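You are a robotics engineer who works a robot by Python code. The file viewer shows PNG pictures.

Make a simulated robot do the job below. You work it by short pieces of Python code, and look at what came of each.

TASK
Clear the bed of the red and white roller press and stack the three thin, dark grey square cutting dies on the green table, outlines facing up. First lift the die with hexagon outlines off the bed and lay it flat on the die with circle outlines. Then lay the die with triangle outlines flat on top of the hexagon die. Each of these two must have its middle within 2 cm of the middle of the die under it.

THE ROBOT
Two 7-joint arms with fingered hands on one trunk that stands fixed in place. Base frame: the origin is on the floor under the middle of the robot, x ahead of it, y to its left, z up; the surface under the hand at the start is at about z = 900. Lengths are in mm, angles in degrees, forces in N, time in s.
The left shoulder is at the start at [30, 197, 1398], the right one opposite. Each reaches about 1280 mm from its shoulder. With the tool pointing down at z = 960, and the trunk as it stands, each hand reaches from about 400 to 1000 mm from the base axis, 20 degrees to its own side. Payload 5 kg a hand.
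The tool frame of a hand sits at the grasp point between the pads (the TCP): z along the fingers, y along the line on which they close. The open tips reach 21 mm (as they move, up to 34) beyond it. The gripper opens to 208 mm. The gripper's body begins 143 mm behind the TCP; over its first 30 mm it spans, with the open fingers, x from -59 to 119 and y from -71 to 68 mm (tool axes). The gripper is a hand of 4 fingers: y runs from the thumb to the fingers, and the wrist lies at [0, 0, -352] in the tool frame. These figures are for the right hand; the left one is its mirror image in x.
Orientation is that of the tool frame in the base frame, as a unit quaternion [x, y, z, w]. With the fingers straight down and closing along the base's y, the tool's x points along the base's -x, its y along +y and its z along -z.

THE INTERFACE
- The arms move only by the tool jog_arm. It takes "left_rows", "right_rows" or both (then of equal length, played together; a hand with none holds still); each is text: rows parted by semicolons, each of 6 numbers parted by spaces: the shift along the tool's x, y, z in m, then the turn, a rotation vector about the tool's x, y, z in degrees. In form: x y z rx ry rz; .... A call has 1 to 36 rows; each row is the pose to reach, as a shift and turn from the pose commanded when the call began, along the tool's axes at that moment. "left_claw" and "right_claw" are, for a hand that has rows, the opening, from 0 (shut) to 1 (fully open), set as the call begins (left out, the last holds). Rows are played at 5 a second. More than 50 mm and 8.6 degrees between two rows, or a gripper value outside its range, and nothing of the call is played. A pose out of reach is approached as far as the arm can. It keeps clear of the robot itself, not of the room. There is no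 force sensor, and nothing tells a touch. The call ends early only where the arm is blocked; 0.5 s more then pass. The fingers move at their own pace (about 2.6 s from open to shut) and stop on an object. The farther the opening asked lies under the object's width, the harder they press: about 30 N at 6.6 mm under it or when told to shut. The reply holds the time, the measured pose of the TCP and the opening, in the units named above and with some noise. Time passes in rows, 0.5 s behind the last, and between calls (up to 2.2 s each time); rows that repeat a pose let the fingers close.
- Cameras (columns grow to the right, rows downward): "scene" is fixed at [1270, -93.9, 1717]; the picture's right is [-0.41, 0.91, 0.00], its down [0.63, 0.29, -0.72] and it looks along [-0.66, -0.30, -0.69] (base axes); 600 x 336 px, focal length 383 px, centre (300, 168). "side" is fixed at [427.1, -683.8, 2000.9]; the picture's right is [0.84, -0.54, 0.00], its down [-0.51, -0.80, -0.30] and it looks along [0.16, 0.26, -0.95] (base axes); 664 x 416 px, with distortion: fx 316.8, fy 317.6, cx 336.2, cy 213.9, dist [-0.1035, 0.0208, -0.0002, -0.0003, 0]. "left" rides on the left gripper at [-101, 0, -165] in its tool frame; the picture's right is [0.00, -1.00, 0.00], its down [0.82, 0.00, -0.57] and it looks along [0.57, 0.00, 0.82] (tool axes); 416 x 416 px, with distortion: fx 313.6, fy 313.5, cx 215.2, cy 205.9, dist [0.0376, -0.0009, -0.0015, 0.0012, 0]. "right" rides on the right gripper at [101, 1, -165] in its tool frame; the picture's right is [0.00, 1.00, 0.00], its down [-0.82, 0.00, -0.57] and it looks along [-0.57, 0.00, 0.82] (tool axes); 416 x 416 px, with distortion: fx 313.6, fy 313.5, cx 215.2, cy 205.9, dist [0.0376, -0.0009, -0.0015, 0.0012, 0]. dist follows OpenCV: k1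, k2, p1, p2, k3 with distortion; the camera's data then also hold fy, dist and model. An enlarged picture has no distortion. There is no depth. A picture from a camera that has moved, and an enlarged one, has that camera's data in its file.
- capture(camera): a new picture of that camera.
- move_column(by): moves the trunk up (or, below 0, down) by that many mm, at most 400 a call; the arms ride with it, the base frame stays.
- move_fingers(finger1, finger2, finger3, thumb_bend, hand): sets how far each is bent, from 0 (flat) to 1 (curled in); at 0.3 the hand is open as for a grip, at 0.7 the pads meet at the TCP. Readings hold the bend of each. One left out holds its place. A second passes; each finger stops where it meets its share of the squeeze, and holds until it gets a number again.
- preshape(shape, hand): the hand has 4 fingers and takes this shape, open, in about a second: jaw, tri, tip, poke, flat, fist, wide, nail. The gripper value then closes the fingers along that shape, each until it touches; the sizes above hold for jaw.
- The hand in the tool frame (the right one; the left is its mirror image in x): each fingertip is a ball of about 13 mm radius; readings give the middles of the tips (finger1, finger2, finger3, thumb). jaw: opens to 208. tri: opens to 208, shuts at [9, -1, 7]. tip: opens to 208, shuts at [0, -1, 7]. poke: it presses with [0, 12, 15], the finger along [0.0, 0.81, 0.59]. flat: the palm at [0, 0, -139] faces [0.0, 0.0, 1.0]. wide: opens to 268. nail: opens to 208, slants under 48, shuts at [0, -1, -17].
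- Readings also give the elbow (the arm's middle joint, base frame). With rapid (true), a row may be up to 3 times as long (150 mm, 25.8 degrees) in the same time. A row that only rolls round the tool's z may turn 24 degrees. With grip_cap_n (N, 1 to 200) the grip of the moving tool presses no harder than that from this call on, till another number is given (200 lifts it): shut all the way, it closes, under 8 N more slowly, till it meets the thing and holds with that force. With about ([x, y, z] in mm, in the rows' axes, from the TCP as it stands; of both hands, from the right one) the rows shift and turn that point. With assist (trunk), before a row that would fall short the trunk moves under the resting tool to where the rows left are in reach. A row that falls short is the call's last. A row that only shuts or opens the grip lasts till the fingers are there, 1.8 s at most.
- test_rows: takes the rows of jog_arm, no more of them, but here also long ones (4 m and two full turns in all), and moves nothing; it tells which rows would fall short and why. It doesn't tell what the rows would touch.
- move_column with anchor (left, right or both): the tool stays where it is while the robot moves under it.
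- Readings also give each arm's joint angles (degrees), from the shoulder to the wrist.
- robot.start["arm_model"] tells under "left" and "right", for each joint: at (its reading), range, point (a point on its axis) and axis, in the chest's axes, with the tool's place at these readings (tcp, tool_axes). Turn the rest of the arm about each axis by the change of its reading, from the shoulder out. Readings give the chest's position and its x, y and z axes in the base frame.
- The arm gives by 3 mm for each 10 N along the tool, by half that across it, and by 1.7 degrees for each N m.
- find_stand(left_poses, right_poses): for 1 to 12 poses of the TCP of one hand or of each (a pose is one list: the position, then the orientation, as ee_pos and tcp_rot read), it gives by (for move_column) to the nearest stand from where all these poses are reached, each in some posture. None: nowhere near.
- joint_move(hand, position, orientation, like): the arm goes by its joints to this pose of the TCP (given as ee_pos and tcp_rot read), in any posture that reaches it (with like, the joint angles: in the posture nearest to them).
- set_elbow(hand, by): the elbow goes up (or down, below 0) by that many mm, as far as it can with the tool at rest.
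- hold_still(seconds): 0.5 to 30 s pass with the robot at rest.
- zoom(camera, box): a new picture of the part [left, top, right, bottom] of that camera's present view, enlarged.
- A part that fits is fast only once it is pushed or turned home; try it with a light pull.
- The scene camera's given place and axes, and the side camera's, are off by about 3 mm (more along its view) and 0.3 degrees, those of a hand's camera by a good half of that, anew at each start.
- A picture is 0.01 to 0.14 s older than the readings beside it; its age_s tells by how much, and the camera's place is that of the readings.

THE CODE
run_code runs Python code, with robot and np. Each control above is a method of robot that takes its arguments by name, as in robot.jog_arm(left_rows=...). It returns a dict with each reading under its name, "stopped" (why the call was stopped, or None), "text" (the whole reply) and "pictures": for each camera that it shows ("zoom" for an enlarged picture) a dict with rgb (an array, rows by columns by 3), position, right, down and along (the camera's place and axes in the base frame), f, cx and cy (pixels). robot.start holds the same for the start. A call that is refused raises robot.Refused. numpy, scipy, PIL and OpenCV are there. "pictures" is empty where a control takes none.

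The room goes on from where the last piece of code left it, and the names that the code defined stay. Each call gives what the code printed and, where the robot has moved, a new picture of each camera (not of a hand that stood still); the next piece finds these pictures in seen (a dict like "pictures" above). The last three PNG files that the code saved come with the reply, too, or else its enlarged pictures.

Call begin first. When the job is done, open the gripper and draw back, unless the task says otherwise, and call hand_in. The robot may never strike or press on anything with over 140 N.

Request:
begin()

```text
The code runs in /workdir/runs/start0.
time: 0.0
left_ee_pos: [753.7, -14.3, 1223.0]
left_tcp_rot: [0.0, 1.0, 0.0, 0.0]
left_finger_gap: 207.9
left_shape: jaw
left_bend: [0.3, 0.3, 0.3, 0.3]
left_fingertips: [[-37.3, 116.3, 8.3], [0.4, 116.9, 7.8], [37.9, 116.9, 7.6], [0.0, -120.6, 5.8]]
left_joint angles: [-27.0, 45.8, -11.9, 78.1, -11.7, 63.4, 114.0]
left_elbow: [367.3, 145.7, 1738.7]
right_ee_pos: [458.0, -639.1, 1191.1]
right_tcp_rot: [0.0, 1.0, 0.0, 0.0]
right_finger_gap: 207.7
right_shape: jaw
right_bend: [0.3, 0.3, 0.3, 0.3]
right_fingertips: [[37.5, 116.3, 8.8], [0.3, 115.7, 8.6], [-36.6, 116.0, 8.6], [0.2, -119.5, 6.3]]
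right_joint angles: [42.8, 12.5, 2.6, 105.1, -20.4, 50.8, -119.0]
right_elbow: [141.3, -444.3, 1792.8]
trunk travel left (down, up): [-250.0, 240.0]
chest position: [4.8, -2.4, 1395.1]
chest axes: [[1.0, -0.0002, -0.0036], [0.0002, 1.0, 0.0021], [0.0036, -0.0021, 1.0]]
at 0 s; pictures: scene, right, left, side
```

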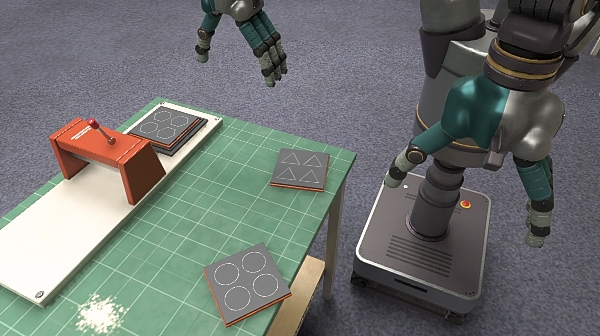

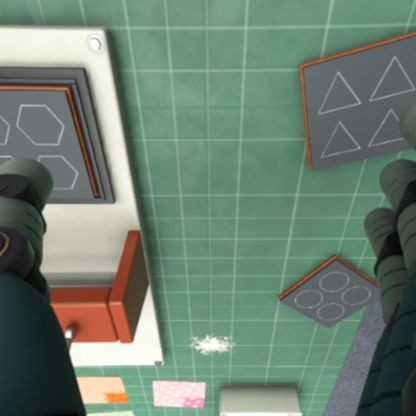

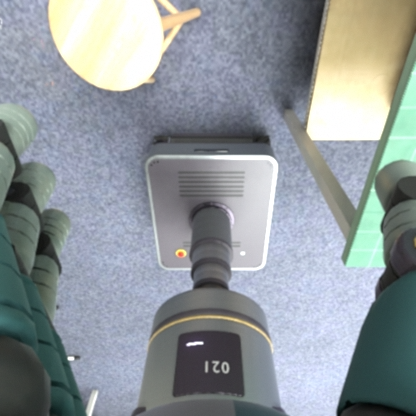

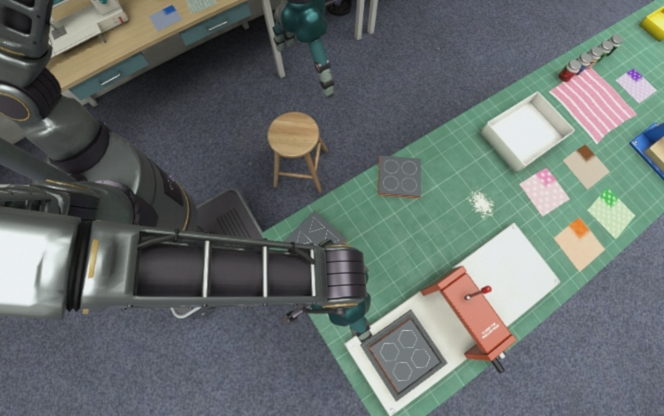

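```python
import json
print(robot.start.keys())
for k,v in robot.start['pictures'].items():
    print(k, {a:(b if a!='rgb' else b.shape) for a,b in v.items()})
print(robot.start['arm_model'])
from PIL import Image
def save(p,name):
    Image.fromarray(p['rgb'] if isinstance(p,dict) else p).save(name)
z1=robot.zoom(camera='scene',box=[110,85,230,175])['pictures']['zoom']
z2=robot.zoom(camera='scene',box=[255,130,355,205])['pictures']['zoom']
z3=robot.zoom(camera='scene',box=[190,232,310,332])['pictures']['zoom']
for z in (z1,z2,z3): print({a:(b if a!='rgb' else b.shape) for a,b in z.items()})
```

```text
dict_keys(['stopped', 'text', 'time', 'left_ee_pos', 'left_tcp_rot', 'left_finger_gap', 'left_shape', 'left_bend', 'left_fingertips', 'left_joint angles', 'left_elbow', 'right_ee_pos', 'right_tcp_rot', 'right_finger_gap', 'right_shape', 'right_bend', 'right_fingertips', 'right_joint angles', 'right_elbow', 'trunk travel left (down, up)', 'chest position', 'chest axes', 'pictures', 'arm_model'])
scene {'position': array([1270. ,  -93.9, 1717. ]), 'right': array([-0.412 ,  0.9112,  0.    ]), 'down': array([ 0.631 ,  0.2853, -0.7214]), 'along': array([-0.6573, -0.2972, -0.6926]), 'f': 383.4, 'cx': 300.0, 'cy': 168.0, 'age_s': 0.025, 'rgb': (336, 600, 3)}
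right {'position': array([ 357.7, -640. , 1356. ]), 'right': array([0.0046, 1.    , 0.0012]), 'down': array([ 0.8207, -0.0045,  0.5714]), 'along': array([ 0.5714, -0.0016, -0.8207]), 'f': 313.6, 'cx': 215.2, 'cy': 205.9, 'fy': 313.5, 'dist': array([ 0.0376, -0.0009, -0.0015,  0.0012,  0.    ]), 'model': 'radial', 'age_s': 0.049, 'rgb': (416, 416, 3)}
left {'position': array([ 853.6,  -14. , 1389.6]), 'right': array([ 0.0053, -1.    , -0.0018]), 'down': array([-0.821 , -0.0054,  0.5709]), 'along': array([-0.5709, -0.0016, -0.821 ]), 'f': 313.6, 'cx': 215.2, 'cy': 205.9, 'fy': 313.5, 'dist': array([ 0.0376, -0.0009, -0.0015,  0.0012,  0.    ]), 'model': 'radial', 'age_s': 0.021, 'rgb': (416, 416, 3)}
side {'position': array([ 427.1, -683.8, 2000.9]), 'right': array([ 0.842 , -0.5395,  0.    ]), 'down': array([-0.5139, -0.802 , -0.3044]), 'along': array([ 0.1642,  0.2563, -0.9526]), 'f': 316.8, 'cx': 336.2, 'cy': 213.9, 'fy': 317.6, 'dist': array([-0.1035,  0.0208, -0.0002, -0.0003,  0.    ]), 'model': 'radial', 'age_s': 0.036, 'rgb': (416, 664, 3)}
{'left': {'at': [-27.04, 45.75, -11.94, 78.14, -11.73, 63.41, 114.04], 'range': [[-129.0, 129.0], [-84.0, 118.0], [-147.0, 147.0], [2.0, 147.0], [-164.0, 164.0], [-115.0, 115.0], [-172.0, 172.0]], 'point': [[25.6, 138.4, -165.7], [25.0, 199.8, 1.4], [116.2, 190.5, 111.8], [359.2, 153.2, 343.2], [495.7, 102.0, 318.8], [741.8, -7.9, 186.5], [742.3, -8.1, 116.5]], 'axis': [[-0.0034, 0.3449, 0.9387], [0.4557, 0.836, -0.3055], [-0.6353, 0.065, -0.7696], [0.3169, 0.9307, -0.1829], [-0.8198, 0.3657, 0.4406], [0.4072, 0.9133, -0.0003], [-0.007, 0.0035, 1.0]], 'slides': [False, False, False, False, False, False, False], 'tcp': [744.3, -9.1, -165.7], 'tool_axes': [[-1.0, -0.0001, -0.007], [-0.0001, 1.0, -0.0035], [0.007, -0.0035, -1.0]]},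 'right': {'at': [42.76, 12.45, 2.58, 105.13, -20.39, 50.8, -118.96], 'range': [[-129.0, 129.0], [-84.0, 118.0], [-147.0, 147.0], [2.0, 147.0], [-164.0, 164.0], [-115.0, 115.0], [-172.0, 172.0]], 'point': [[25.6, -133.3, -165.1], [25.0, -193.9, 2.2], [47.3, -261.5, 126.9], [131.5, -441.4, 399.9], [242.7, -520.1, 342.8], [447.4, -633.4, 154.6], [447.9, -633.6, 84.6]], 'axis': [[0.0034, 0.3409, -0.9401], [0.678, 0.6902, 0.2527], [0.1552, -0.4706, 0.8686], [0.645, 0.7142, 0.2717], [0.6818, -0.3774, -0.6267], [0.4844, 0.8749, 0.0002], [0.0061, -0.0032, -1.0]], 'slides': [False, False, False, False, False, False, False], 'tcp': [449.6, -634.5, -197.5], 'tool_axes': [[-1.0, 0.0001, -0.0061], [0.0001, 1.0, -0.0032], [0.0061, -0.0032, -1.0]]}}
{'position': array([1270. ,  -93.9, 1717. ]), 'right': array([-0.412 ,  0.9112,  0.    ]), 'down': array([ 0.631 ,  0.2853, -0.7214]), 'along': array([-0.6573, -0.2972, -0.6926]), 'f': 1431.3, 'cx': 785.3, 'cy': 309.9, 'age_s': 0.025, 'rgb': (336, 600, 3)}
{'position': array([1270. ,  -93.9, 1717. ]), 'right': array([-0.412 ,  0.9112,  0.    ]), 'down': array([ 0.631 ,  0.2853, -0.7214]), 'along': array([-0.6573, -0.2972, -0.6926]), 'f': 1717.6, 'cx': 277.6, 'cy': 170.2, 'age_s': 0.025, 'rgb': (336, 600, 3)}
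{'position': array([1270. ,  -93.9, 1717. ]), 'right': array([-0.412 ,  0.9112,  0.    ]), 'down': array([ 0.631 ,  0.2853, -0.7214]), 'along': array([-0.6573, -0.2972, -0.6926]), 'f': 1288.2, 'cx': 468.0, 'cy': -215.0, 'age_s': 0.025, 'rgb': (336, 600, 3)}
at 0 s; pictures: 002_zoom.png, 003_zoom.png, 004_zoom.png
```

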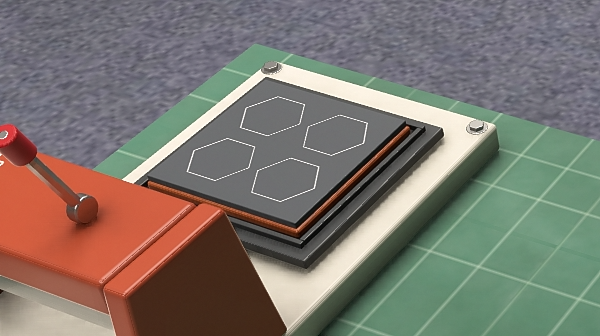

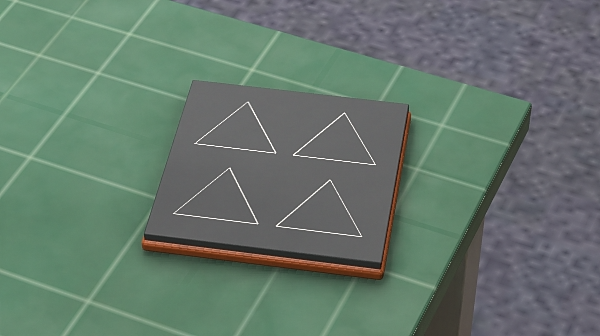

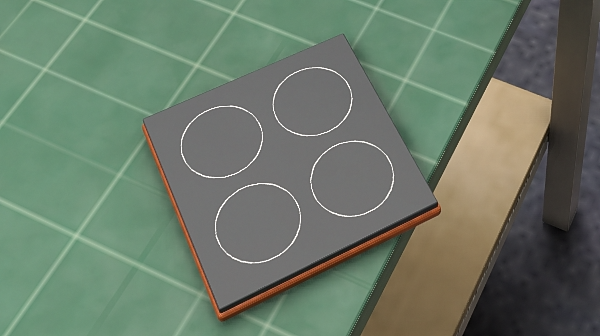

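```python
Z={}
Z['sc_hex'],Z['sc_tri'],Z['sc_cir']=z1,z2,z3
Z['r_hex']=robot.zoom(camera='right',box=[0,50,170,220])['pictures']['zoom']
Z['s_hex']=robot.zoom(camera='side',box=[340,300,484,400])['pictures']['zoom']
Z['s_cir']=robot.zoom(camera='side',box=[345,143,455,212])['pictures']['zoom']
for k in ('r_hex','s_hex','s_cir'): print({a:(b if a!='rgb' else b.shape) for a,b in Z[k].items()})
```

```text
{'position': array([ 357.7, -640. , 1356. ]), 'right': array([0.0046, 1.    , 0.0012]), 'down': array([ 0.8207, -0.0045,  0.5714]), 'along': array([ 0.5714, -0.0016, -0.8207]), 'f': 775.3, 'cx': 525.2, 'cy': 380.9, 'age_s': 0.049, 'rgb': (416, 416, 3)}
{'position': array([ 427.1, -683.8, 2000.9]), 'right': array([ 0.842 , -0.5395,  0.    ]), 'down': array([-0.5139, -0.802 , -0.3044]), 'along': array([ 0.1642,  0.2563, -0.9526]), 'f': 1190.9, 'cx': 29.8, 'cy': -325.6, 'age_s': 0.036, 'rgb': (415, 664, 3)}
{'position': array([ 427.1, -683.8, 2000.9]), 'right': array([ 0.842 , -0.5395,  0.    ]), 'down': array([-0.5139, -0.802 , -0.3044]), 'along': array([ 0.1642,  0.2563, -0.9526]), 'f': 1870.5, 'cx': -51.8, 'cy': 426.0, 'age_s': 0.036, 'rgb': (415, 664, 3)}
at 0 s; pictures: 005_zoom.png, 006_zoom.png, 007_zoom.png
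```

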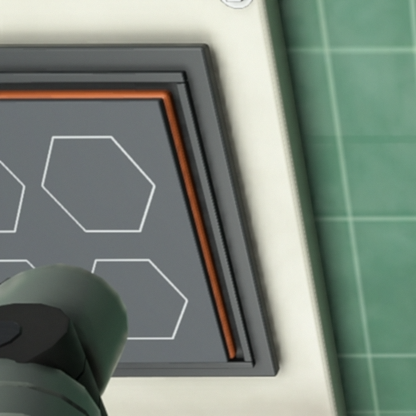

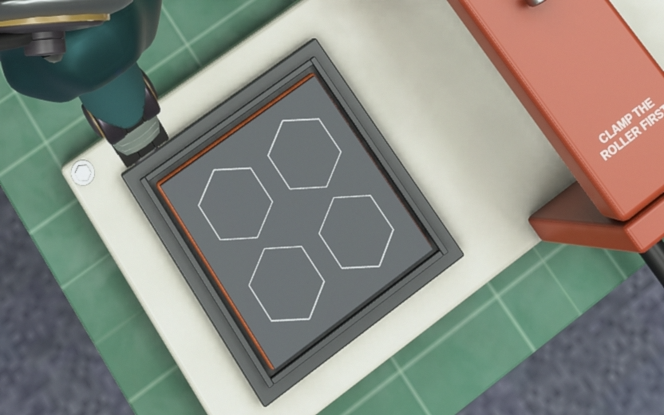

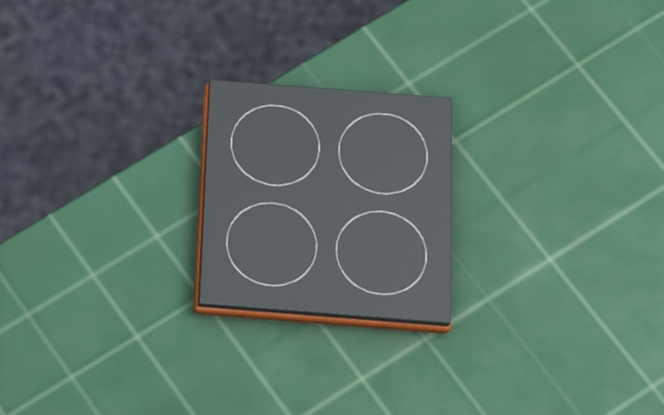

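```python
import cv2
from scipy.spatial.transform import Rotation as Rot
np.set_printoptions(precision=1,suppress=True,linewidth=150)
def ray(p,uv):
    u,v=uv
    if 'dist' in p and p['dist'] is not None:
        K=np.array([[p['f'],0,p['cx']],[0,p.get('fy',p['f']),p['cy']],[0,0,1]])
        x,y=cv2.undistortPoints(np.array([[[u,v]]],float),K,np.array(p['dist'],float))[0,0]
    else:
        x=(u-p['cx'])/p['f']; y=(v-p['cy'])/p['f']
    d=x*np.array(p['right'])+y*np.array(p['down'])+np.array(p['along'])
    return np.array(p['position'],float),d/np.linalg.norm(d)
def onz(p,uv,z):
    o,d=ray(p,uv); return o+d*(z-o[2])/d[2]
def tri(*obs):
    A=np.zeros((3,3));b=np.zeros(3);R=[]
    for p,uv in obs:
        o,d=ray(p,uv);M=np.eye(3)-np.outer(d,d);A+=M;b+=M@o;R.append((o,M))
    X=np.linalg.solve(A,b)
    return X,np.array([np.linalg.norm(M@(X-o)) for o,M in R])
def proj(p,X):
    X=np.array(X,float)-p['position']
    x=X@p['right']/(X@p['along']);y=X@p['down']/(X@p['along'])
    if 'dist' in p and p['dist'] is not None:
        k1,k2,p1,p2,k3=p['dist'];r2=x*x+y*y;s=1+k1*r2+k2*r2*r2
        x,y=x*s+2*p1*x*y+p2*(r2+2*x*x),y*s+p1*(r2+2*y*y)+2*p2*x*y
    return np.array([p['cx']+p['f']*x,p['cy']+p.get('fy',p['f'])*y])
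print('circle')
for a,b in [((345,34),(199,303)),((438,203),(210,81)),((220,309),(452,98)),((143,119),(450,323))]:
    print(tri((Z['sc_cir'],a),(Z['s_cir'],b)))
print('hex top')
for a,b in [((406,124),(161,186)),((297,222),(313,77)),((150,176),(434,251)),((259,80),(273,367))]:
    print(tri((Z['sc_hex'],a),(Z['s_hex'],b)))
print(tri((Z['sc_hex'],(406,124)),(Z['s_hex'],(161,186)),(Z['r_hex'],(160,100))))
print(tri((Z['sc_hex'],(297,222)),(Z['s_hex'],(313,77)),(Z['r_hex'],(226,361))))
print('tray')
print(tri((Z['sc_hex'],(443,127)),(Z['s_hex'],(122,174)),(Z['r_hex'],(206,46))))
print(tri((Z['sc_hex'],(306,262)),(Z['s_hex'],(316,39)),(Z['r_hex'],(276,375))))
print('rim')
print(tri((Z['sc_hex'],(425,125)),(Z['s_hex'],(143,181)),(Z['r_hex'],(185,72))))
print(tri((Z['sc_hex'],(301,241)),(Z['s_hex'],(314,58)),(Z['r_hex'],(251,364))))
print('tri')
r0=robot.start['pictures']['right']
print(tri((Z['sc_tri'],(192,80)),(r0,(304,67))))
print(tri((Z['sc_tri'],(145,234)),(r0,(312,170))))
for a in [(192,80),(408,104),(381,262),(145,234)]: print(onz(Z['sc_tri'],a,915))
```

```text
circle
(array([ 790.4, -409.7,  914.4]), array([2., 2.]))
(array([ 885. , -287.5,  914.6]), array([2.4, 2.4]))
(array([1008.3, -381.8,  916.8]), array([1.8, 1.8]))
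(array([ 913.7, -504.9,  915.6]), array([2.2, 2.2]))
hex top
(array([ 463.3, -828.4,  951.1]), array([1.9, 1.9]))
(array([ 617. , -826.8,  955.8]), array([1.7, 1.7]))
(array([ 618.5, -983.7,  953.5]), array([0.2, 0.2]))
(array([ 465. , -985. ,  954.3]), array([5.5, 5.5]))
(array([ 464.1, -827.2,  951.4]), array([2.4, 2. , 1.9]))
(array([ 618. , -825.6,  957.3]), array([1.7, 2.4, 1.5]))
tray
(array([ 442. , -803.7,  939.7]), array([3.7, 1.3, 3.2]))
(array([ 641. , -804.1,  939.8]), array([1.3, 1.7, 1.5]))
rim
(array([ 452.9, -815.6,  945.4]), array([2.8, 1.3, 3.6]))
(array([ 628.4, -815.5,  947.6]), array([2.3, 1.3, 1.4]))
tri
(array([ 447.7, -528.4,  915.9]), array([4., 4.]))
(array([ 597.7, -489.7,  915.1]), array([2.4, 2.4]))
[ 449.4 -531.9  915. ]
[ 410.  -382.2  915. ]
[ 558.8 -343.   915. ]
[ 598.8 -491.8  915. ]
at 0 s; pictures: none, as the robot has not moved
```

```python
DOWN=Rot.from_quat([0,1,0,0])
def Ryaw(a): return Rot.from_euler('z',a,degrees=True)*DOWN
cmd={'right':[np.array(robot.start['right_ee_pos'],float),DOWN],'left':[np.array(robot.start['left_ee_pos'],float),DOWN]}
last=robot.start
def mkrows(hand,wps,step=40,astep=7):
    p0,R0=cmd[hand];rows=[];p,R=p0,R0
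    for (p1,R1) in wps:
        p1=np.array(p1,float);R1=R if R1 is None else R1
        rv=(R.inv()*R1).as_rotvec()
        n=max(1,int(np.ceil(np.linalg.norm(p1-p)/step-1e-6)),int(np.ceil(np.degrees(np.linalg.norm(rv))/astep-1e-6)))
        for i in range(1,n+1):
            pi=p+(p1-p)*i/n;Ri=R*Rot.from_rotvec(rv*i/n)
            rows.append(np.r_[R0.inv().apply(pi-p0)/1000,np.degrees((R0.inv()*Ri).as_rotvec())])
        p,R=p1,R1
    return rows,p,R
def rtxt(rows): return '; '.join(' '.join('%.5f'%x for x in r) for r in rows)
def show(r,hand='right'):
    R=Rot.from_quat(r[hand+'_tcp_rot'])
    print('t',r['time'],'stopped',r['stopped'],'pos',r[hand+'_ee_pos'],'err',np.array(r[hand+'_ee_pos'])-cmd[hand][0],'rerr',np.degrees((R*cmd[hand][1].inv()).as_rotvec()),'gap',r[hand+'_finger_gap'])
    print('  bend',r[hand+'_bend'],'tips',r[hand+'_fingertips'],'q',r[hand+'_joint angles'],'chest z',r['chest position'][2])
def go(wps,hand='right',step=40,astep=7,claw=None,hold=0,quiet=False,**kw):
    global last
    rows,p,R=mkrows(hand,wps,step,astep);rows+= [rows[-1]]*hold
    a={hand+'_rows':rtxt(rows)}
    if claw is not None:a[hand+'_claw']=claw
    r=robot.jog_arm(**a,**kw);last=r
    cmd[hand]=[p,R]
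    if not quiet or r['stopped']: show(r,hand)
    if r['stopped']: print(r['text'])
    return r
def test(wps,hand='right',step=400,astep=40):
    rows,p,R=mkrows(hand,wps,step,astep)
    r=robot.test_rows(**{hand+'_rows':rtxt(rows)});print(r['text'][:700]);return r
sd=robot.start['pictures']['side'];sc=robot.start['pictures']['scene']
print('knob',tri((sc,(94,124)),(sd,(487,289))))
print('press corner',tri((sc,(148,143)),(sd,(441,288))))
r=test([((480,-905,1120),DOWN),((541,-905,950),DOWN),((541,-905,1100),DOWN),((899,-396,1100),Ryaw(52)),((899,-396,950),Ryaw(52))])
r=go([((470,-880,1191),DOWN),((470,-905,1090),DOWN)])
```

```text
knob (array([ 800.1, -851.9, 1153.2]), array([0.3, 0.3]))
press corner (array([ 724.8, -788.1, 1057.9]), array([2.9, 2.9]))
every row is in reach
right fingertips at the last pose, as now bent (base frame): [[784.0, -353.0, 943.0], [807.0, -324.0, 943.0], [829.0, -295.0, 943.0], [992.0, -469.0, 946.0]]
t 3.2 stopped None pos [468.2, -905.0, 1092.3] err [-1.8  0.   2.3] rerr [0. 0. 0.] gap 207.7
  bend [0.3, 0.3, 0.3, 0.3] tips [[37.5, 116.3, 8.8], [0.3, 115.7, 8.6], [-36.6, 116.0, 8.6], [0.2, -119.5, 6.3]] q [56.7, 39.1, 1.3, 63.3, -13.6, 61.2, -140.9] chest z 1395.4
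at 3 s; pictures: scene, right, side
```

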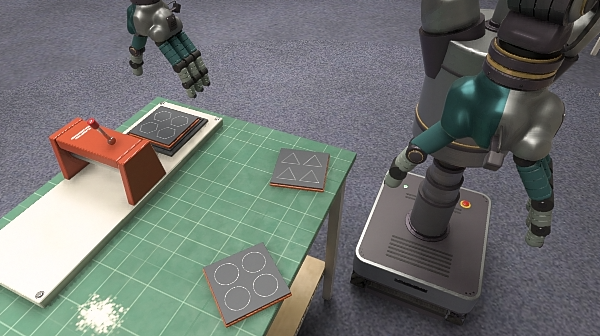

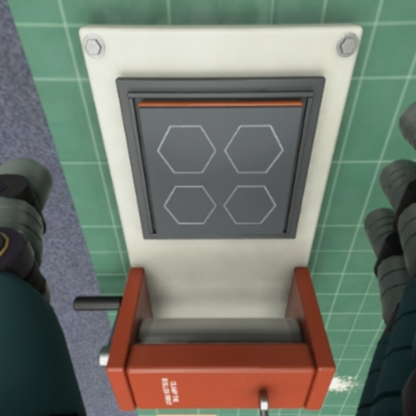

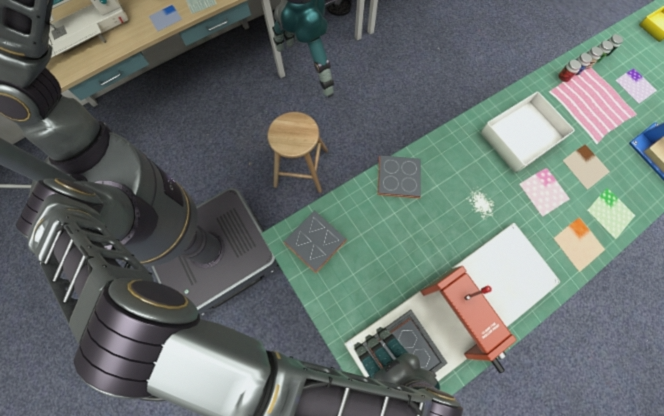

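```python
Z['r2_l']=robot.zoom(camera='right',box=[110,65,190,145])['pictures']['zoom']
Z['r2_r']=robot.zoom(camera='right',box=[255,65,335,145])['pictures']['zoom']
Z['r2_all']=robot.zoom(camera='right',box=[110,50,335,275])['pictures']['zoom']
Z['s_tri']=robot.zoom(camera='side',box=[260,205,372,275])['pictures']['zoom']
def up(p,name,s=2): Image.fromarray(p['rgb']).resize((p['rgb'].shape[1]*s,p['rgb'].shape[0]*s),Image.LANCZOS).save(name)
Image.fromarray(np.hstack([cv2.resize(Z[k]['rgb'],None,fx=2,fy=2,interpolation=cv2.INTER_CUBIC) for k in ('r2_l','r2_r')])).save('a.png')
up(Z['r2_all'],'b.png');up(Z['s_tri'],'c.png')
```

```text
at 3 s; pictures: a.png, b.png, c.png
```

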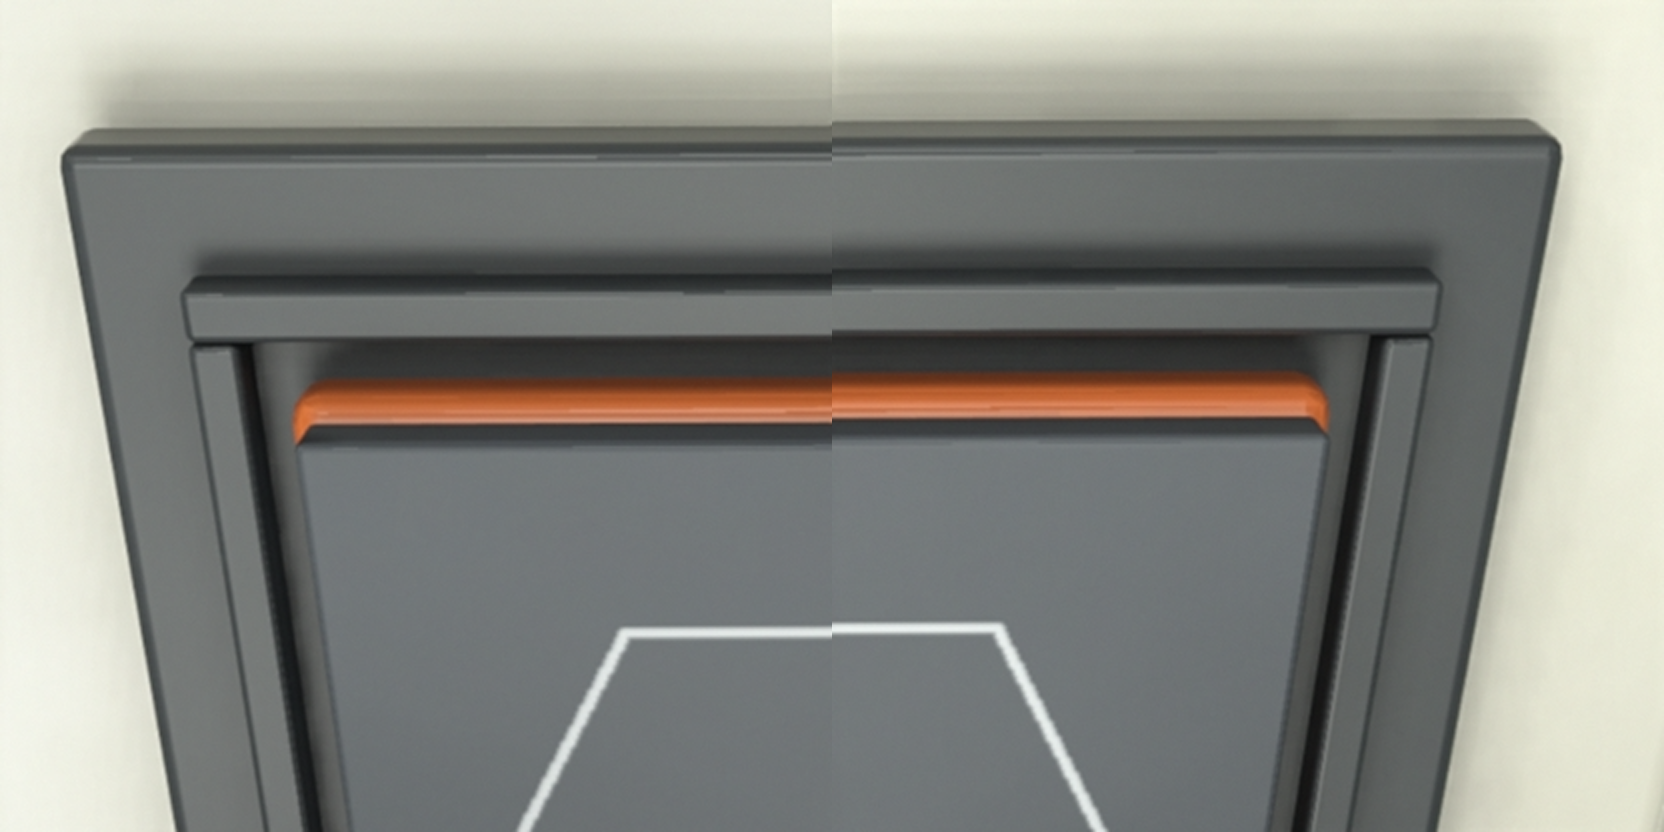

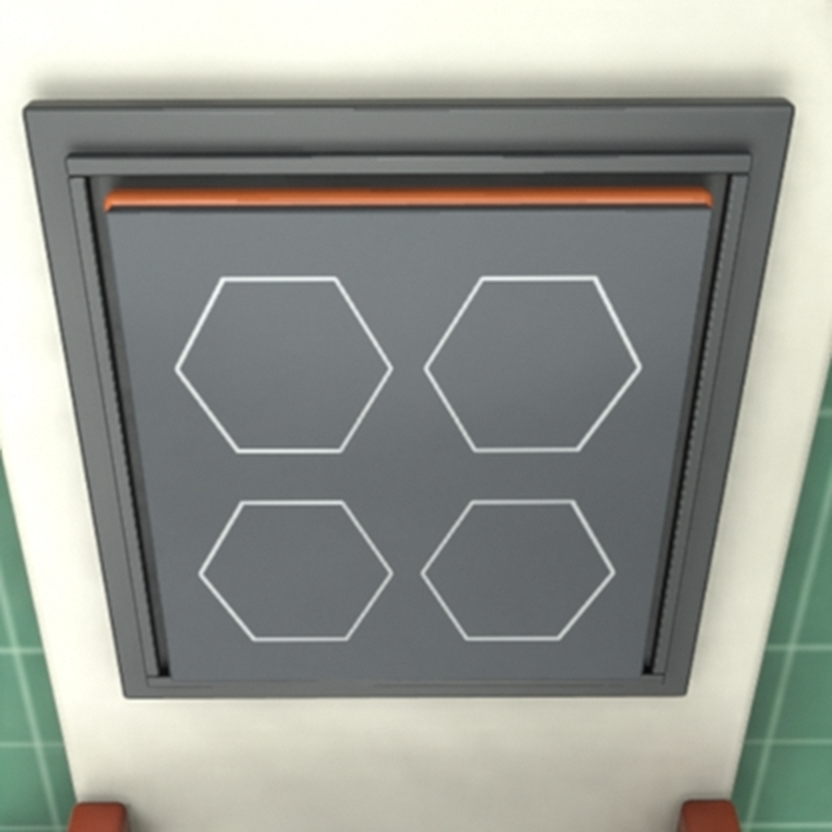

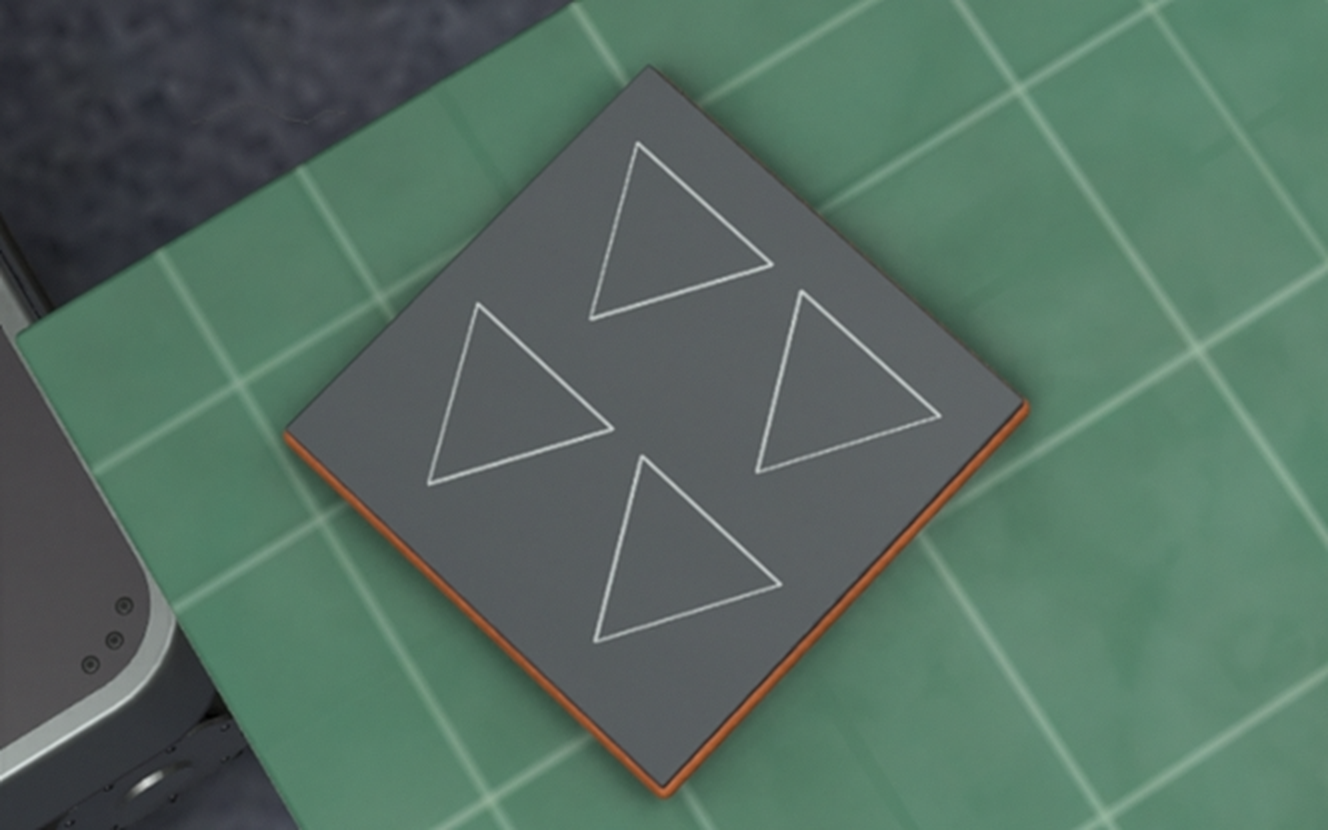

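```python
h=lambda u,v:(u/2-0.25,v/2-0.25)
print('die',tri((Z['sc_hex'],(406,124)),(Z['s_hex'],(161,186)),(Z['r_hex'],(160,100)),(Z['r2_r'],h(496,436))))
print('die',tri((Z['r_hex'],(160,100)),(Z['r2_r'],h(496,436))))
print('rim',tri((Z['r_hex'],(185,73)),(Z['r2_r'],h(608,285))))
print('tray',tri((Z['r_hex'],(207,47)),(Z['r2_r'],h(728,148))))
print('hexpt',tri((Z['r_hex'],(111,137)),(Z['r2_all'],h(596,278))),tri((Z['r_hex'],(154,186)),(Z['r2_all'],h(640,368))),tri((Z['r_hex'],(141,231)),(Z['r2_all'],h(579,450))))
print('tri')
TT=[]
for a,b in [((192,80),(663,787)),((408,104),(287,430)),((381,262),(649,66)),((145,234),(1023,402))]:
    print(tri((Z['sc_tri'],a),(Z['s_tri'],h(*b))))
# low view: tilt the tool so that camera looks flatter
Rt=Rot.from_euler('y',-30,degrees=True)*DOWN
print(Rt.as_matrix())
r=test([((380,-905,1060),Rt)])
```

```text
die (array([ 464.3, -825. ,  954.2]), array([3.8, 2.6, 0.9, 3.3]))
die (array([ 463.1, -822.6,  957.5]), array([0., 0.]))
rim (array([ 452.8, -811.4,  946.5]), array([0.1, 0.1]))
tray (array([ 442.3, -800.2,  939.1]), array([0.2, 0.2]))
hexpt (array([ 480.3, -851.3,  960.1]), array([0.2, 0.2])) (array([ 506.3, -836.6,  960. ]), array([0.3, 0.3])) (array([ 532.1, -851.1,  959.5]), array([0.3, 0.3]))
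tri
(array([ 445.6, -530.4,  913.3]), array([3.2, 3.2]))
(array([ 406.3, -380.3,  913.9]), array([3.2, 3.2]))
(array([ 556.4, -340.9,  914.6]), array([2.9, 2.9]))
(array([ 595.6, -490.7,  913.1]), array([2.7, 2.7]))
[[-0.9  0.   0.5]
 [ 0.   1.   0. ]
 [-0.5  0.  -0.9]]
every row is in reach
right fingertips at the last pose, as now bent (base frame): [[351.0, -788.0, 1035.0], [383.0, -788.0, 1054.0], [415.0, -788.0, 1072.0], [382.0, -1023.0, 1057.0]]
at 3 s; pictures: scene, side
```

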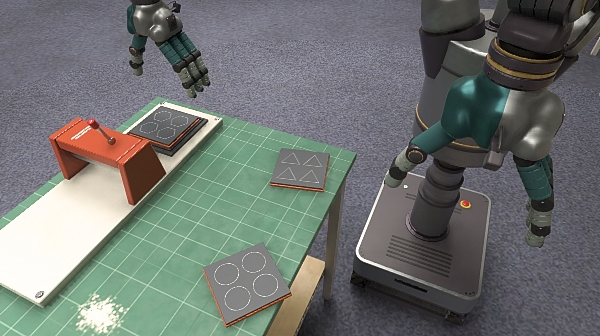

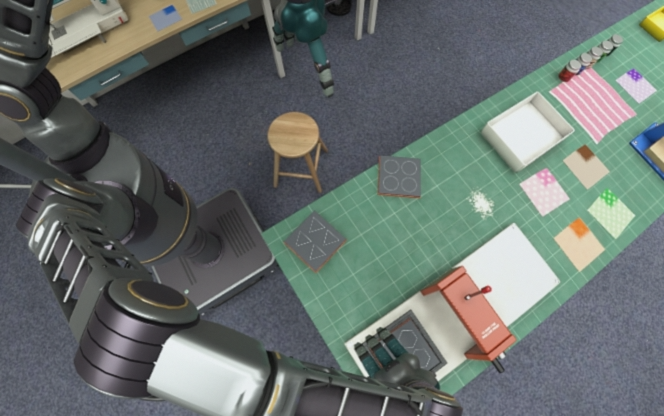

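```python
Rt=Rot.from_euler('y',-42,degrees=True)*DOWN
r=test([((410,-905,1060),Rt),((410,-905,1020),Rt)])
if 'every row' in r['text']:
    r=go([((410,-905,1070),Rt),((410,-905,1020),Rt)],hold=2)
    p=r['pictures']['right']
    a=proj(p,(463,-823,950));b=proj(p,(463,-980,950));print(a,b)
    Z['r3_r']=robot.zoom(camera='right',box=[int(a[0]-40),int(a[1]-40),int(a[0]+40),int(a[1]+40)])['pictures']['zoom']
    Z['r3_l']=robot.zoom(camera='right',box=[int(b[0]-40),int(b[1]-40),int(b[0]+40),int(b[1]+40)])['pictures']['zoom']
    Image.fromarray(np.hstack([cv2.resize(Z[k]['rgb'],None,fx=2,fy=2,interpolation=cv2.INTER_CUBIC) for k in ('r3_l','r3_r')])).save('a.png')
```

```text
every row is in reach
right fingertips at the last pose, as now bent (base frame): [[387.0, -788.0, 990.0], [415.0, -788.0, 1015.0], [442.0, -788.0, 1040.0], [413.0, -1023.0, 1017.0]]
t 6.0 stopped None pos [409.3, -906.0, 1021.5] err [-0.7 -1.   1.5] rerr [0.2 0.2 0.2] gap 207.7
  bend [0.3, 0.3, 0.3, 0.3] tips [[36.7, 116.2, 9.2], [-0.8, 116.6, 8.4], [-36.6, 116.0, 8.6], [0.2, -119.5, 6.3]] q [115.6, 54.6, 63.0, 87.0, -17.2, 31.5, -165.1] chest z 1397.5
Traceback (most recent call last):
  File "code7", line 5, in <module>
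    p=r['pictures']['right']
      ~~~~~~~~~~~~~^^^^^^^^^
KeyError: 'right'
at 6 s; pictures: scene, right, side
```

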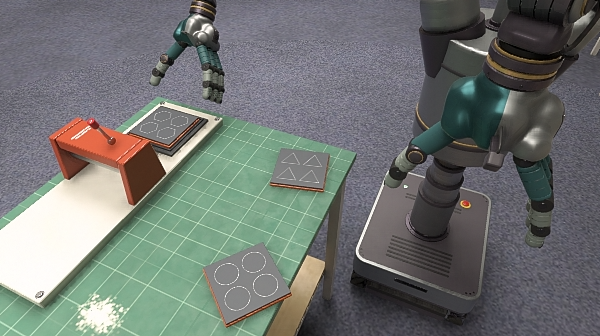

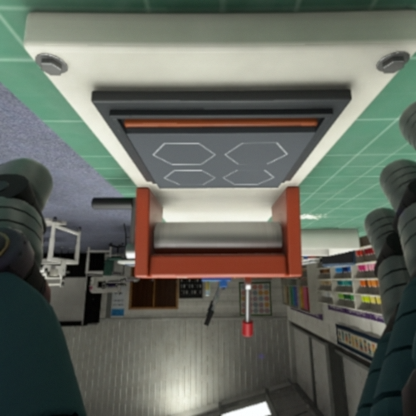

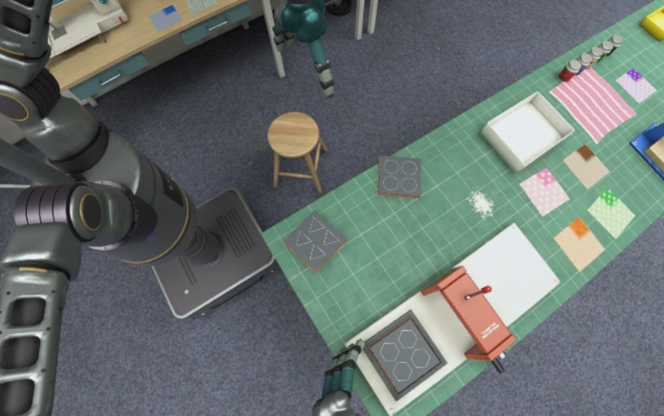

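```python
Z['r3']=seen['right']
Z['r3_r']=robot.zoom(camera='right',box=[285,72,360,147])['pictures']['zoom']
Z['r3_l']=robot.zoom(camera='right',box=[85,72,160,147])['pictures']['zoom']
Image.fromarray(np.hstack([cv2.resize(Z[k]['rgb'],None,fx=2,fy=2,interpolation=cv2.INTER_CUBIC) for k in ('r3_l','r3_r')])).save('a.png')
```

```text
at 6 s; pictures: a.png
```

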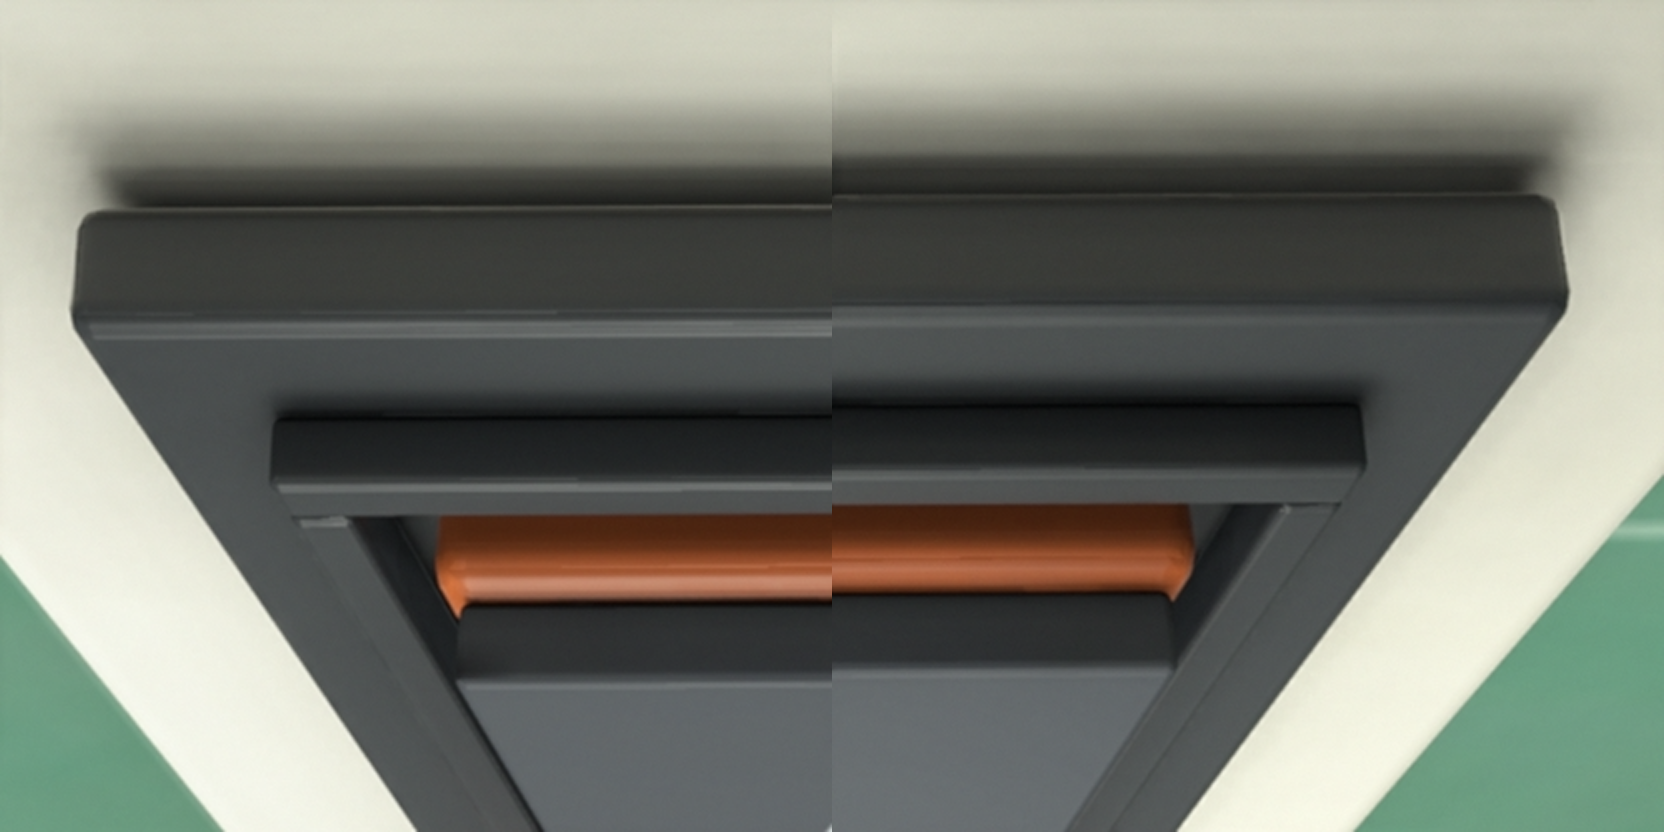

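```python
for n,a,b,c,d in [('die top',(298,446),(457,682),(496,436),(1174-832,668)),
 ('foam bot',(310,426),(463,604),(484,418),(1171-832,593)),
 ('orange top',(295,410),(438,582),(496,398),(1194-832,570)),
 ('rim top',(183,293),(271,485),(608,285),(1366-832,467)),
 ('rim bot',(192,277),(276,420),(599,268),(1361-832,404)),
 ('rim in top',(234,345),(345,520),(1390-832,338),(1285-832,507)),
 ('tray top',(62,157),(72,322),(729,148),(1570-832,303))]:
    print(n,tri((Z['r2_l'],h(*a)),(Z['r3_l'],h(*b))),tri((Z['r2_r'],h(*c)),(Z['r3_r'],h(*d))))
for uv in [(107,209),(712,208),(171,680),(645,678)]: print(onz(Z['r2_all'],h(*uv),957))
for uv in [(67,158),(751,156),(148,688),(665,686)]: print(onz(Z['r2_all'],h(*uv),945))
```

```text
die top (array([ 462.8, -978. ,  958.7]), array([0.1, 0.1])) (array([ 462.8, -822.5,  958.4]), array([0.3, 0.3]))
foam bot (array([ 463. , -978.1,  952.3]), array([0., 0.])) (array([ 463.1, -822.1,  952.1]), array([0.3, 0.3]))
orange top (array([ 461.9, -979.7,  951.1]), array([0., 0.])) (array([ 461.6, -820.9,  951.1]), array([0.4, 0.4]))
rim top (array([ 451.9, -989. ,  948.7]), array([0.1, 0.1])) (array([ 452.2, -811.3,  947.9]), array([0.5, 0.5]))
rim bot (array([ 451.8, -989.2,  943.5]), array([0.1, 0.1])) (array([ 452. , -811.1,  943. ]), array([0.3, 0.3]))
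rim in top (array([ 456.5, -985.1,  948.9]), array([0.1, 0.1])) (array([ 456.8, -815.4,  948.5]), array([0.3, 0.3]))
tray top (array([ 441.5, -999.9,  942. ]), array([0.1, 0.1])) (array([ 441.8, -800.3,  941.3]), array([0.5, 0.5]))
[ 462.3 -978.2  957. ]
[ 462.8 -822.7  957. ]
[ 619.8 -979.3  957. ]
[ 619.6 -821.   957. ]
[ 452.8 -989.6  945. ]
[ 453.  -811.3  945. ]
[ 633.4 -990.8  945. ]
[ 633.3 -810.2  945. ]
at 6 s; pictures: none, as the robot has not moved
```

```python
HEX=np.array([540.8,-900.3,958.5])
r=go([((420,-903,1080),Rt),((500,-900,1080),DOWN),((541,-900,1060),DOWN)])
def tipsavg(n=4,hand='right'):
    T=[];P=[];Q=[];G=[]
    for i in range(n):
        r=robot.hold_still(seconds=0.5);T.append(r[hand+'_fingertips']);P.append(r[hand+'_ee_pos']);Q.append(r[hand+'_tcp_rot']);G.append(r[hand+'_finger_gap'])
    return np.mean(T,0),np.mean(P,0),Rot.from_quat(Q).mean(),np.mean(G)
for c in (0.86,0.80,0.75):
    r=go([(cmd['right'][0],None)],claw=c,hold=3,quiet=True)
    T,P,Q,G=tipsavg(2);print(c,G,r['right_bend'],'\n',T,P)
print(r['right_joint angles'])
Z['hand']=robot.zoom(camera='scene',box=[110,20,260,150])['pictures']['zoom']
```

```text
t 8.4 stopped None pos [541.4, -899.3, 1060.7] err [0.4 0.7 0.7] rerr [0.2 0.5 0. ] gap 207.7
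  bend [0.3, 0.3, 0.3, 0.3] tips [[36.8, 115.4, 8.8], [0.5, 115.4, 8.9], [-36.6, 116.0, 8.6], [0.2, -119.5, 6.3]] q [64.7, 50.1, 29.7, 52.2, -38.6, 69.7, -127.5] chest z 1397.8
0.86 178.3 [0.36, 0.36, 0.36, 0.36] 
 [[  37.7  101.9    8.1]
 [  -0.4  101.7    8. ]
 [ -37.4  101.9    7.2]
 [  -0.8 -104.9    5.6]] [ 540.7 -899.  1061.4]
0.8 165.4 [0.38, 0.38, 0.38, 0.38] 
 [[ 37.   96.5   7.8]
 [ -0.2  96.    7.9]
 [-37.   96.1   7.4]
 [ -0.6 -98.    6.3]] [ 540.7 -898.9 1061.4]
0.75 154.7 [0.4, 0.4, 0.4, 0.41] 
 [[ 36.9  91.1   9.5]
 [  0.2  90.9   7.6]
 [-36.9  90.7   7.6]
 [  0.7 -93.3   5.9]] [ 540.7 -898.9 1061.4]
[64.9, 49.8, 29.8, 52.9, -38.6, 69.1, -127.4]
at 16 s; pictures: scene, right, side, 032_zoom.png
```

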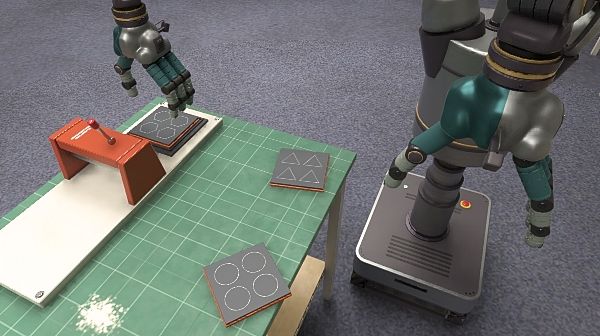

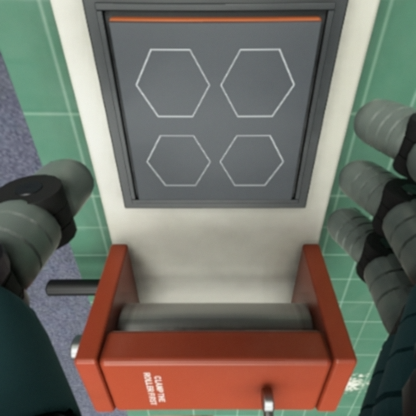

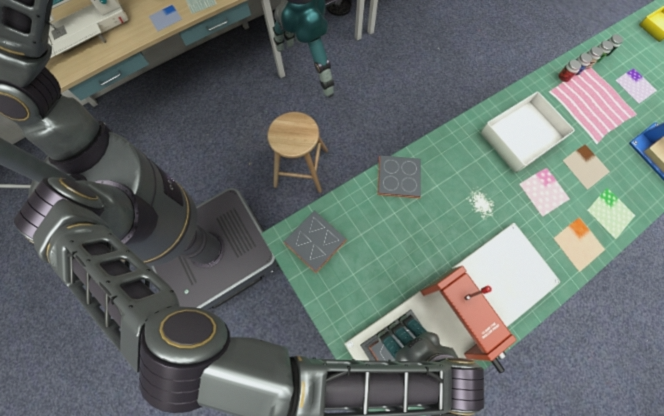

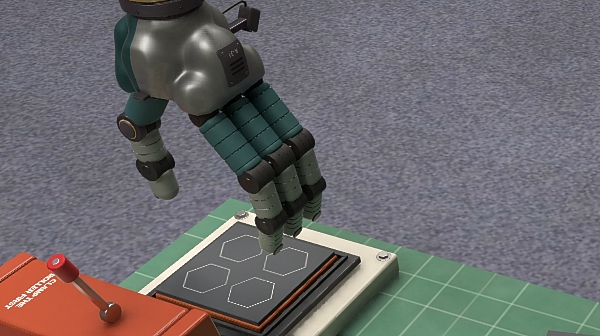

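```python
p=seen['right']
c=[onz(p,uv,958.5) for uv in [(109.5,22),(321,22.5),(135,199),(296,199)]];print(np.array(c),np.mean(c,0))
LEV=Rot.from_euler('x',0.45,degrees=True)
RH=LEV*DOWN
r=go([((541,-900.5,1060),RH)],claw=0.83,hold=2,quiet=True)
r=go([((541,-900.5,990),RH),((541,-900.5,975),RH)],step=15,hold=2)
def wtips(n=2):
    T,P,Q,G=tipsavg(n);W=P+Q.apply(T);print('tcp',P,'err',P-cmd['right'][0],'rerr',np.degrees((Q*cmd['right'][1].inv()).as_rotvec()),'gap',round(G,1));print(W);return W
wtips(3)
Z['hand']=robot.zoom(camera='scene',box=[115,85,225,165])['pictures']['zoom']
```

```text
[[ 462.  -976.6  958.5]
 [ 462.8 -821.8  958.5]
 [ 617.  -981.6  958.5]
 [ 617.5 -816.8  958.5]] [ 539.8 -899.2  958.5]
t 19.0 stopped None pos [539.5, -901.6, 976.7] err [-1.5 -1.1  1.7] rerr [ 0.2 -0.   0.1] gap 170.3
  bend [0.37, 0.37, 0.37, 0.38] tips [[37.3, 98.4, 9.5], [-0.1, 98.8, 8.1], [-36.6, 99.1, 7.8], [-0.2, -102.0, 6.4]] q [65.0, 56.0, 28.1, 50.6, -39.0, 64.8, -128.2] chest z 1397.4
tcp [ 539.7 -901.7  976.4] err [-1.3 -1.2  1.4] rerr [ 0.2 -0.   0.1] gap 170.3
[[  502.2  -803.3   968.1]
 [  539.6  -802.8   969.5]
 [  576.1  -802.4   969.8]
 [  540.1 -1003.6   968.8]]
at 21 s; pictures: scene, right, side, 039_zoom.png
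```

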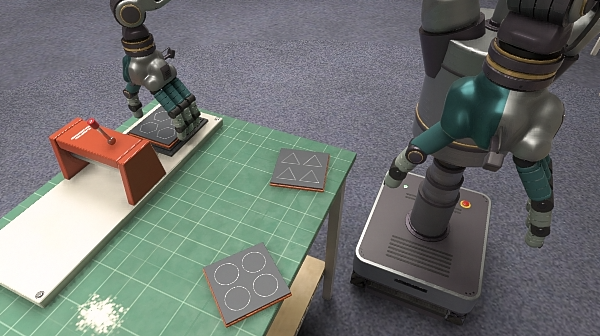

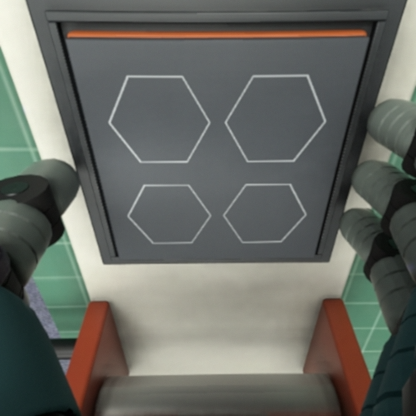

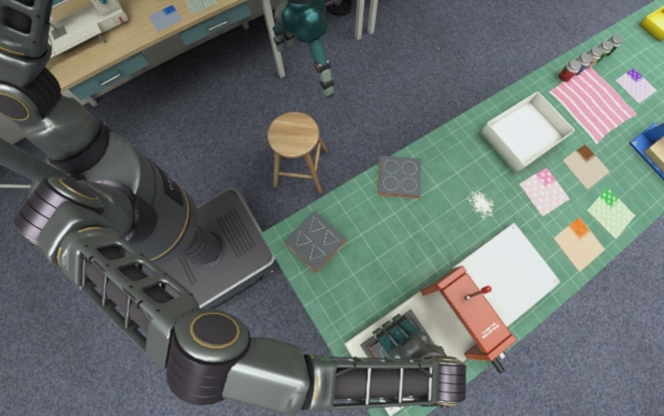

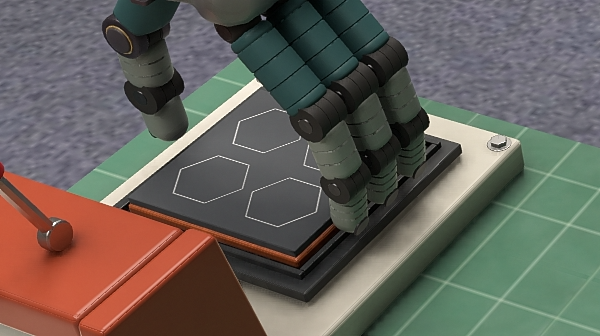

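```python
p=seen['right']
c=[onz(p,uv,958.5) for uv in [(68,39),(366,37.5)]];print(np.array(c),np.mean(c,0))
r=go([((541.5,-897.5,975),RH),((541.5,-897.5,966),RH)],step=4,hold=2)
wtips(3)
Z['hand']=robot.zoom(camera='scene',box=[115,85,225,165])['pictures']['zoom']
```

```text
[[ 462.6 -976.4  958.5]
 [ 462.9 -822.8  958.5]] [ 462.7 -899.6  958.5]
t 21.8 stopped None pos [540.2, -897.8, 967.9] err [-1.3 -0.3  1.9] rerr [ 0.2 -0.   0.1] gap 170.3
  bend [0.37, 0.37, 0.37, 0.38] tips [[37.3, 98.4, 9.5], [-0.1, 98.8, 8.1], [-36.6, 99.1, 7.8], [-0.2, -102.0, 6.4]] q [64.9, 56.5, 27.8, 51.0, -39.1, 64.1, -127.9] chest z 1397.3
tcp [ 540.1 -897.9  967.9] err [-1.4 -0.4  1.9] rerr [ 0.2 -0.   0.1] gap 170.3
[[ 502.6 -799.5  959.6]
 [ 540.  -799.   961. ]
 [ 576.5 -798.6  961.3]
 [ 540.5 -999.8  960.3]]
at 23 s; pictures: scene, right, side, 045_zoom.png
```

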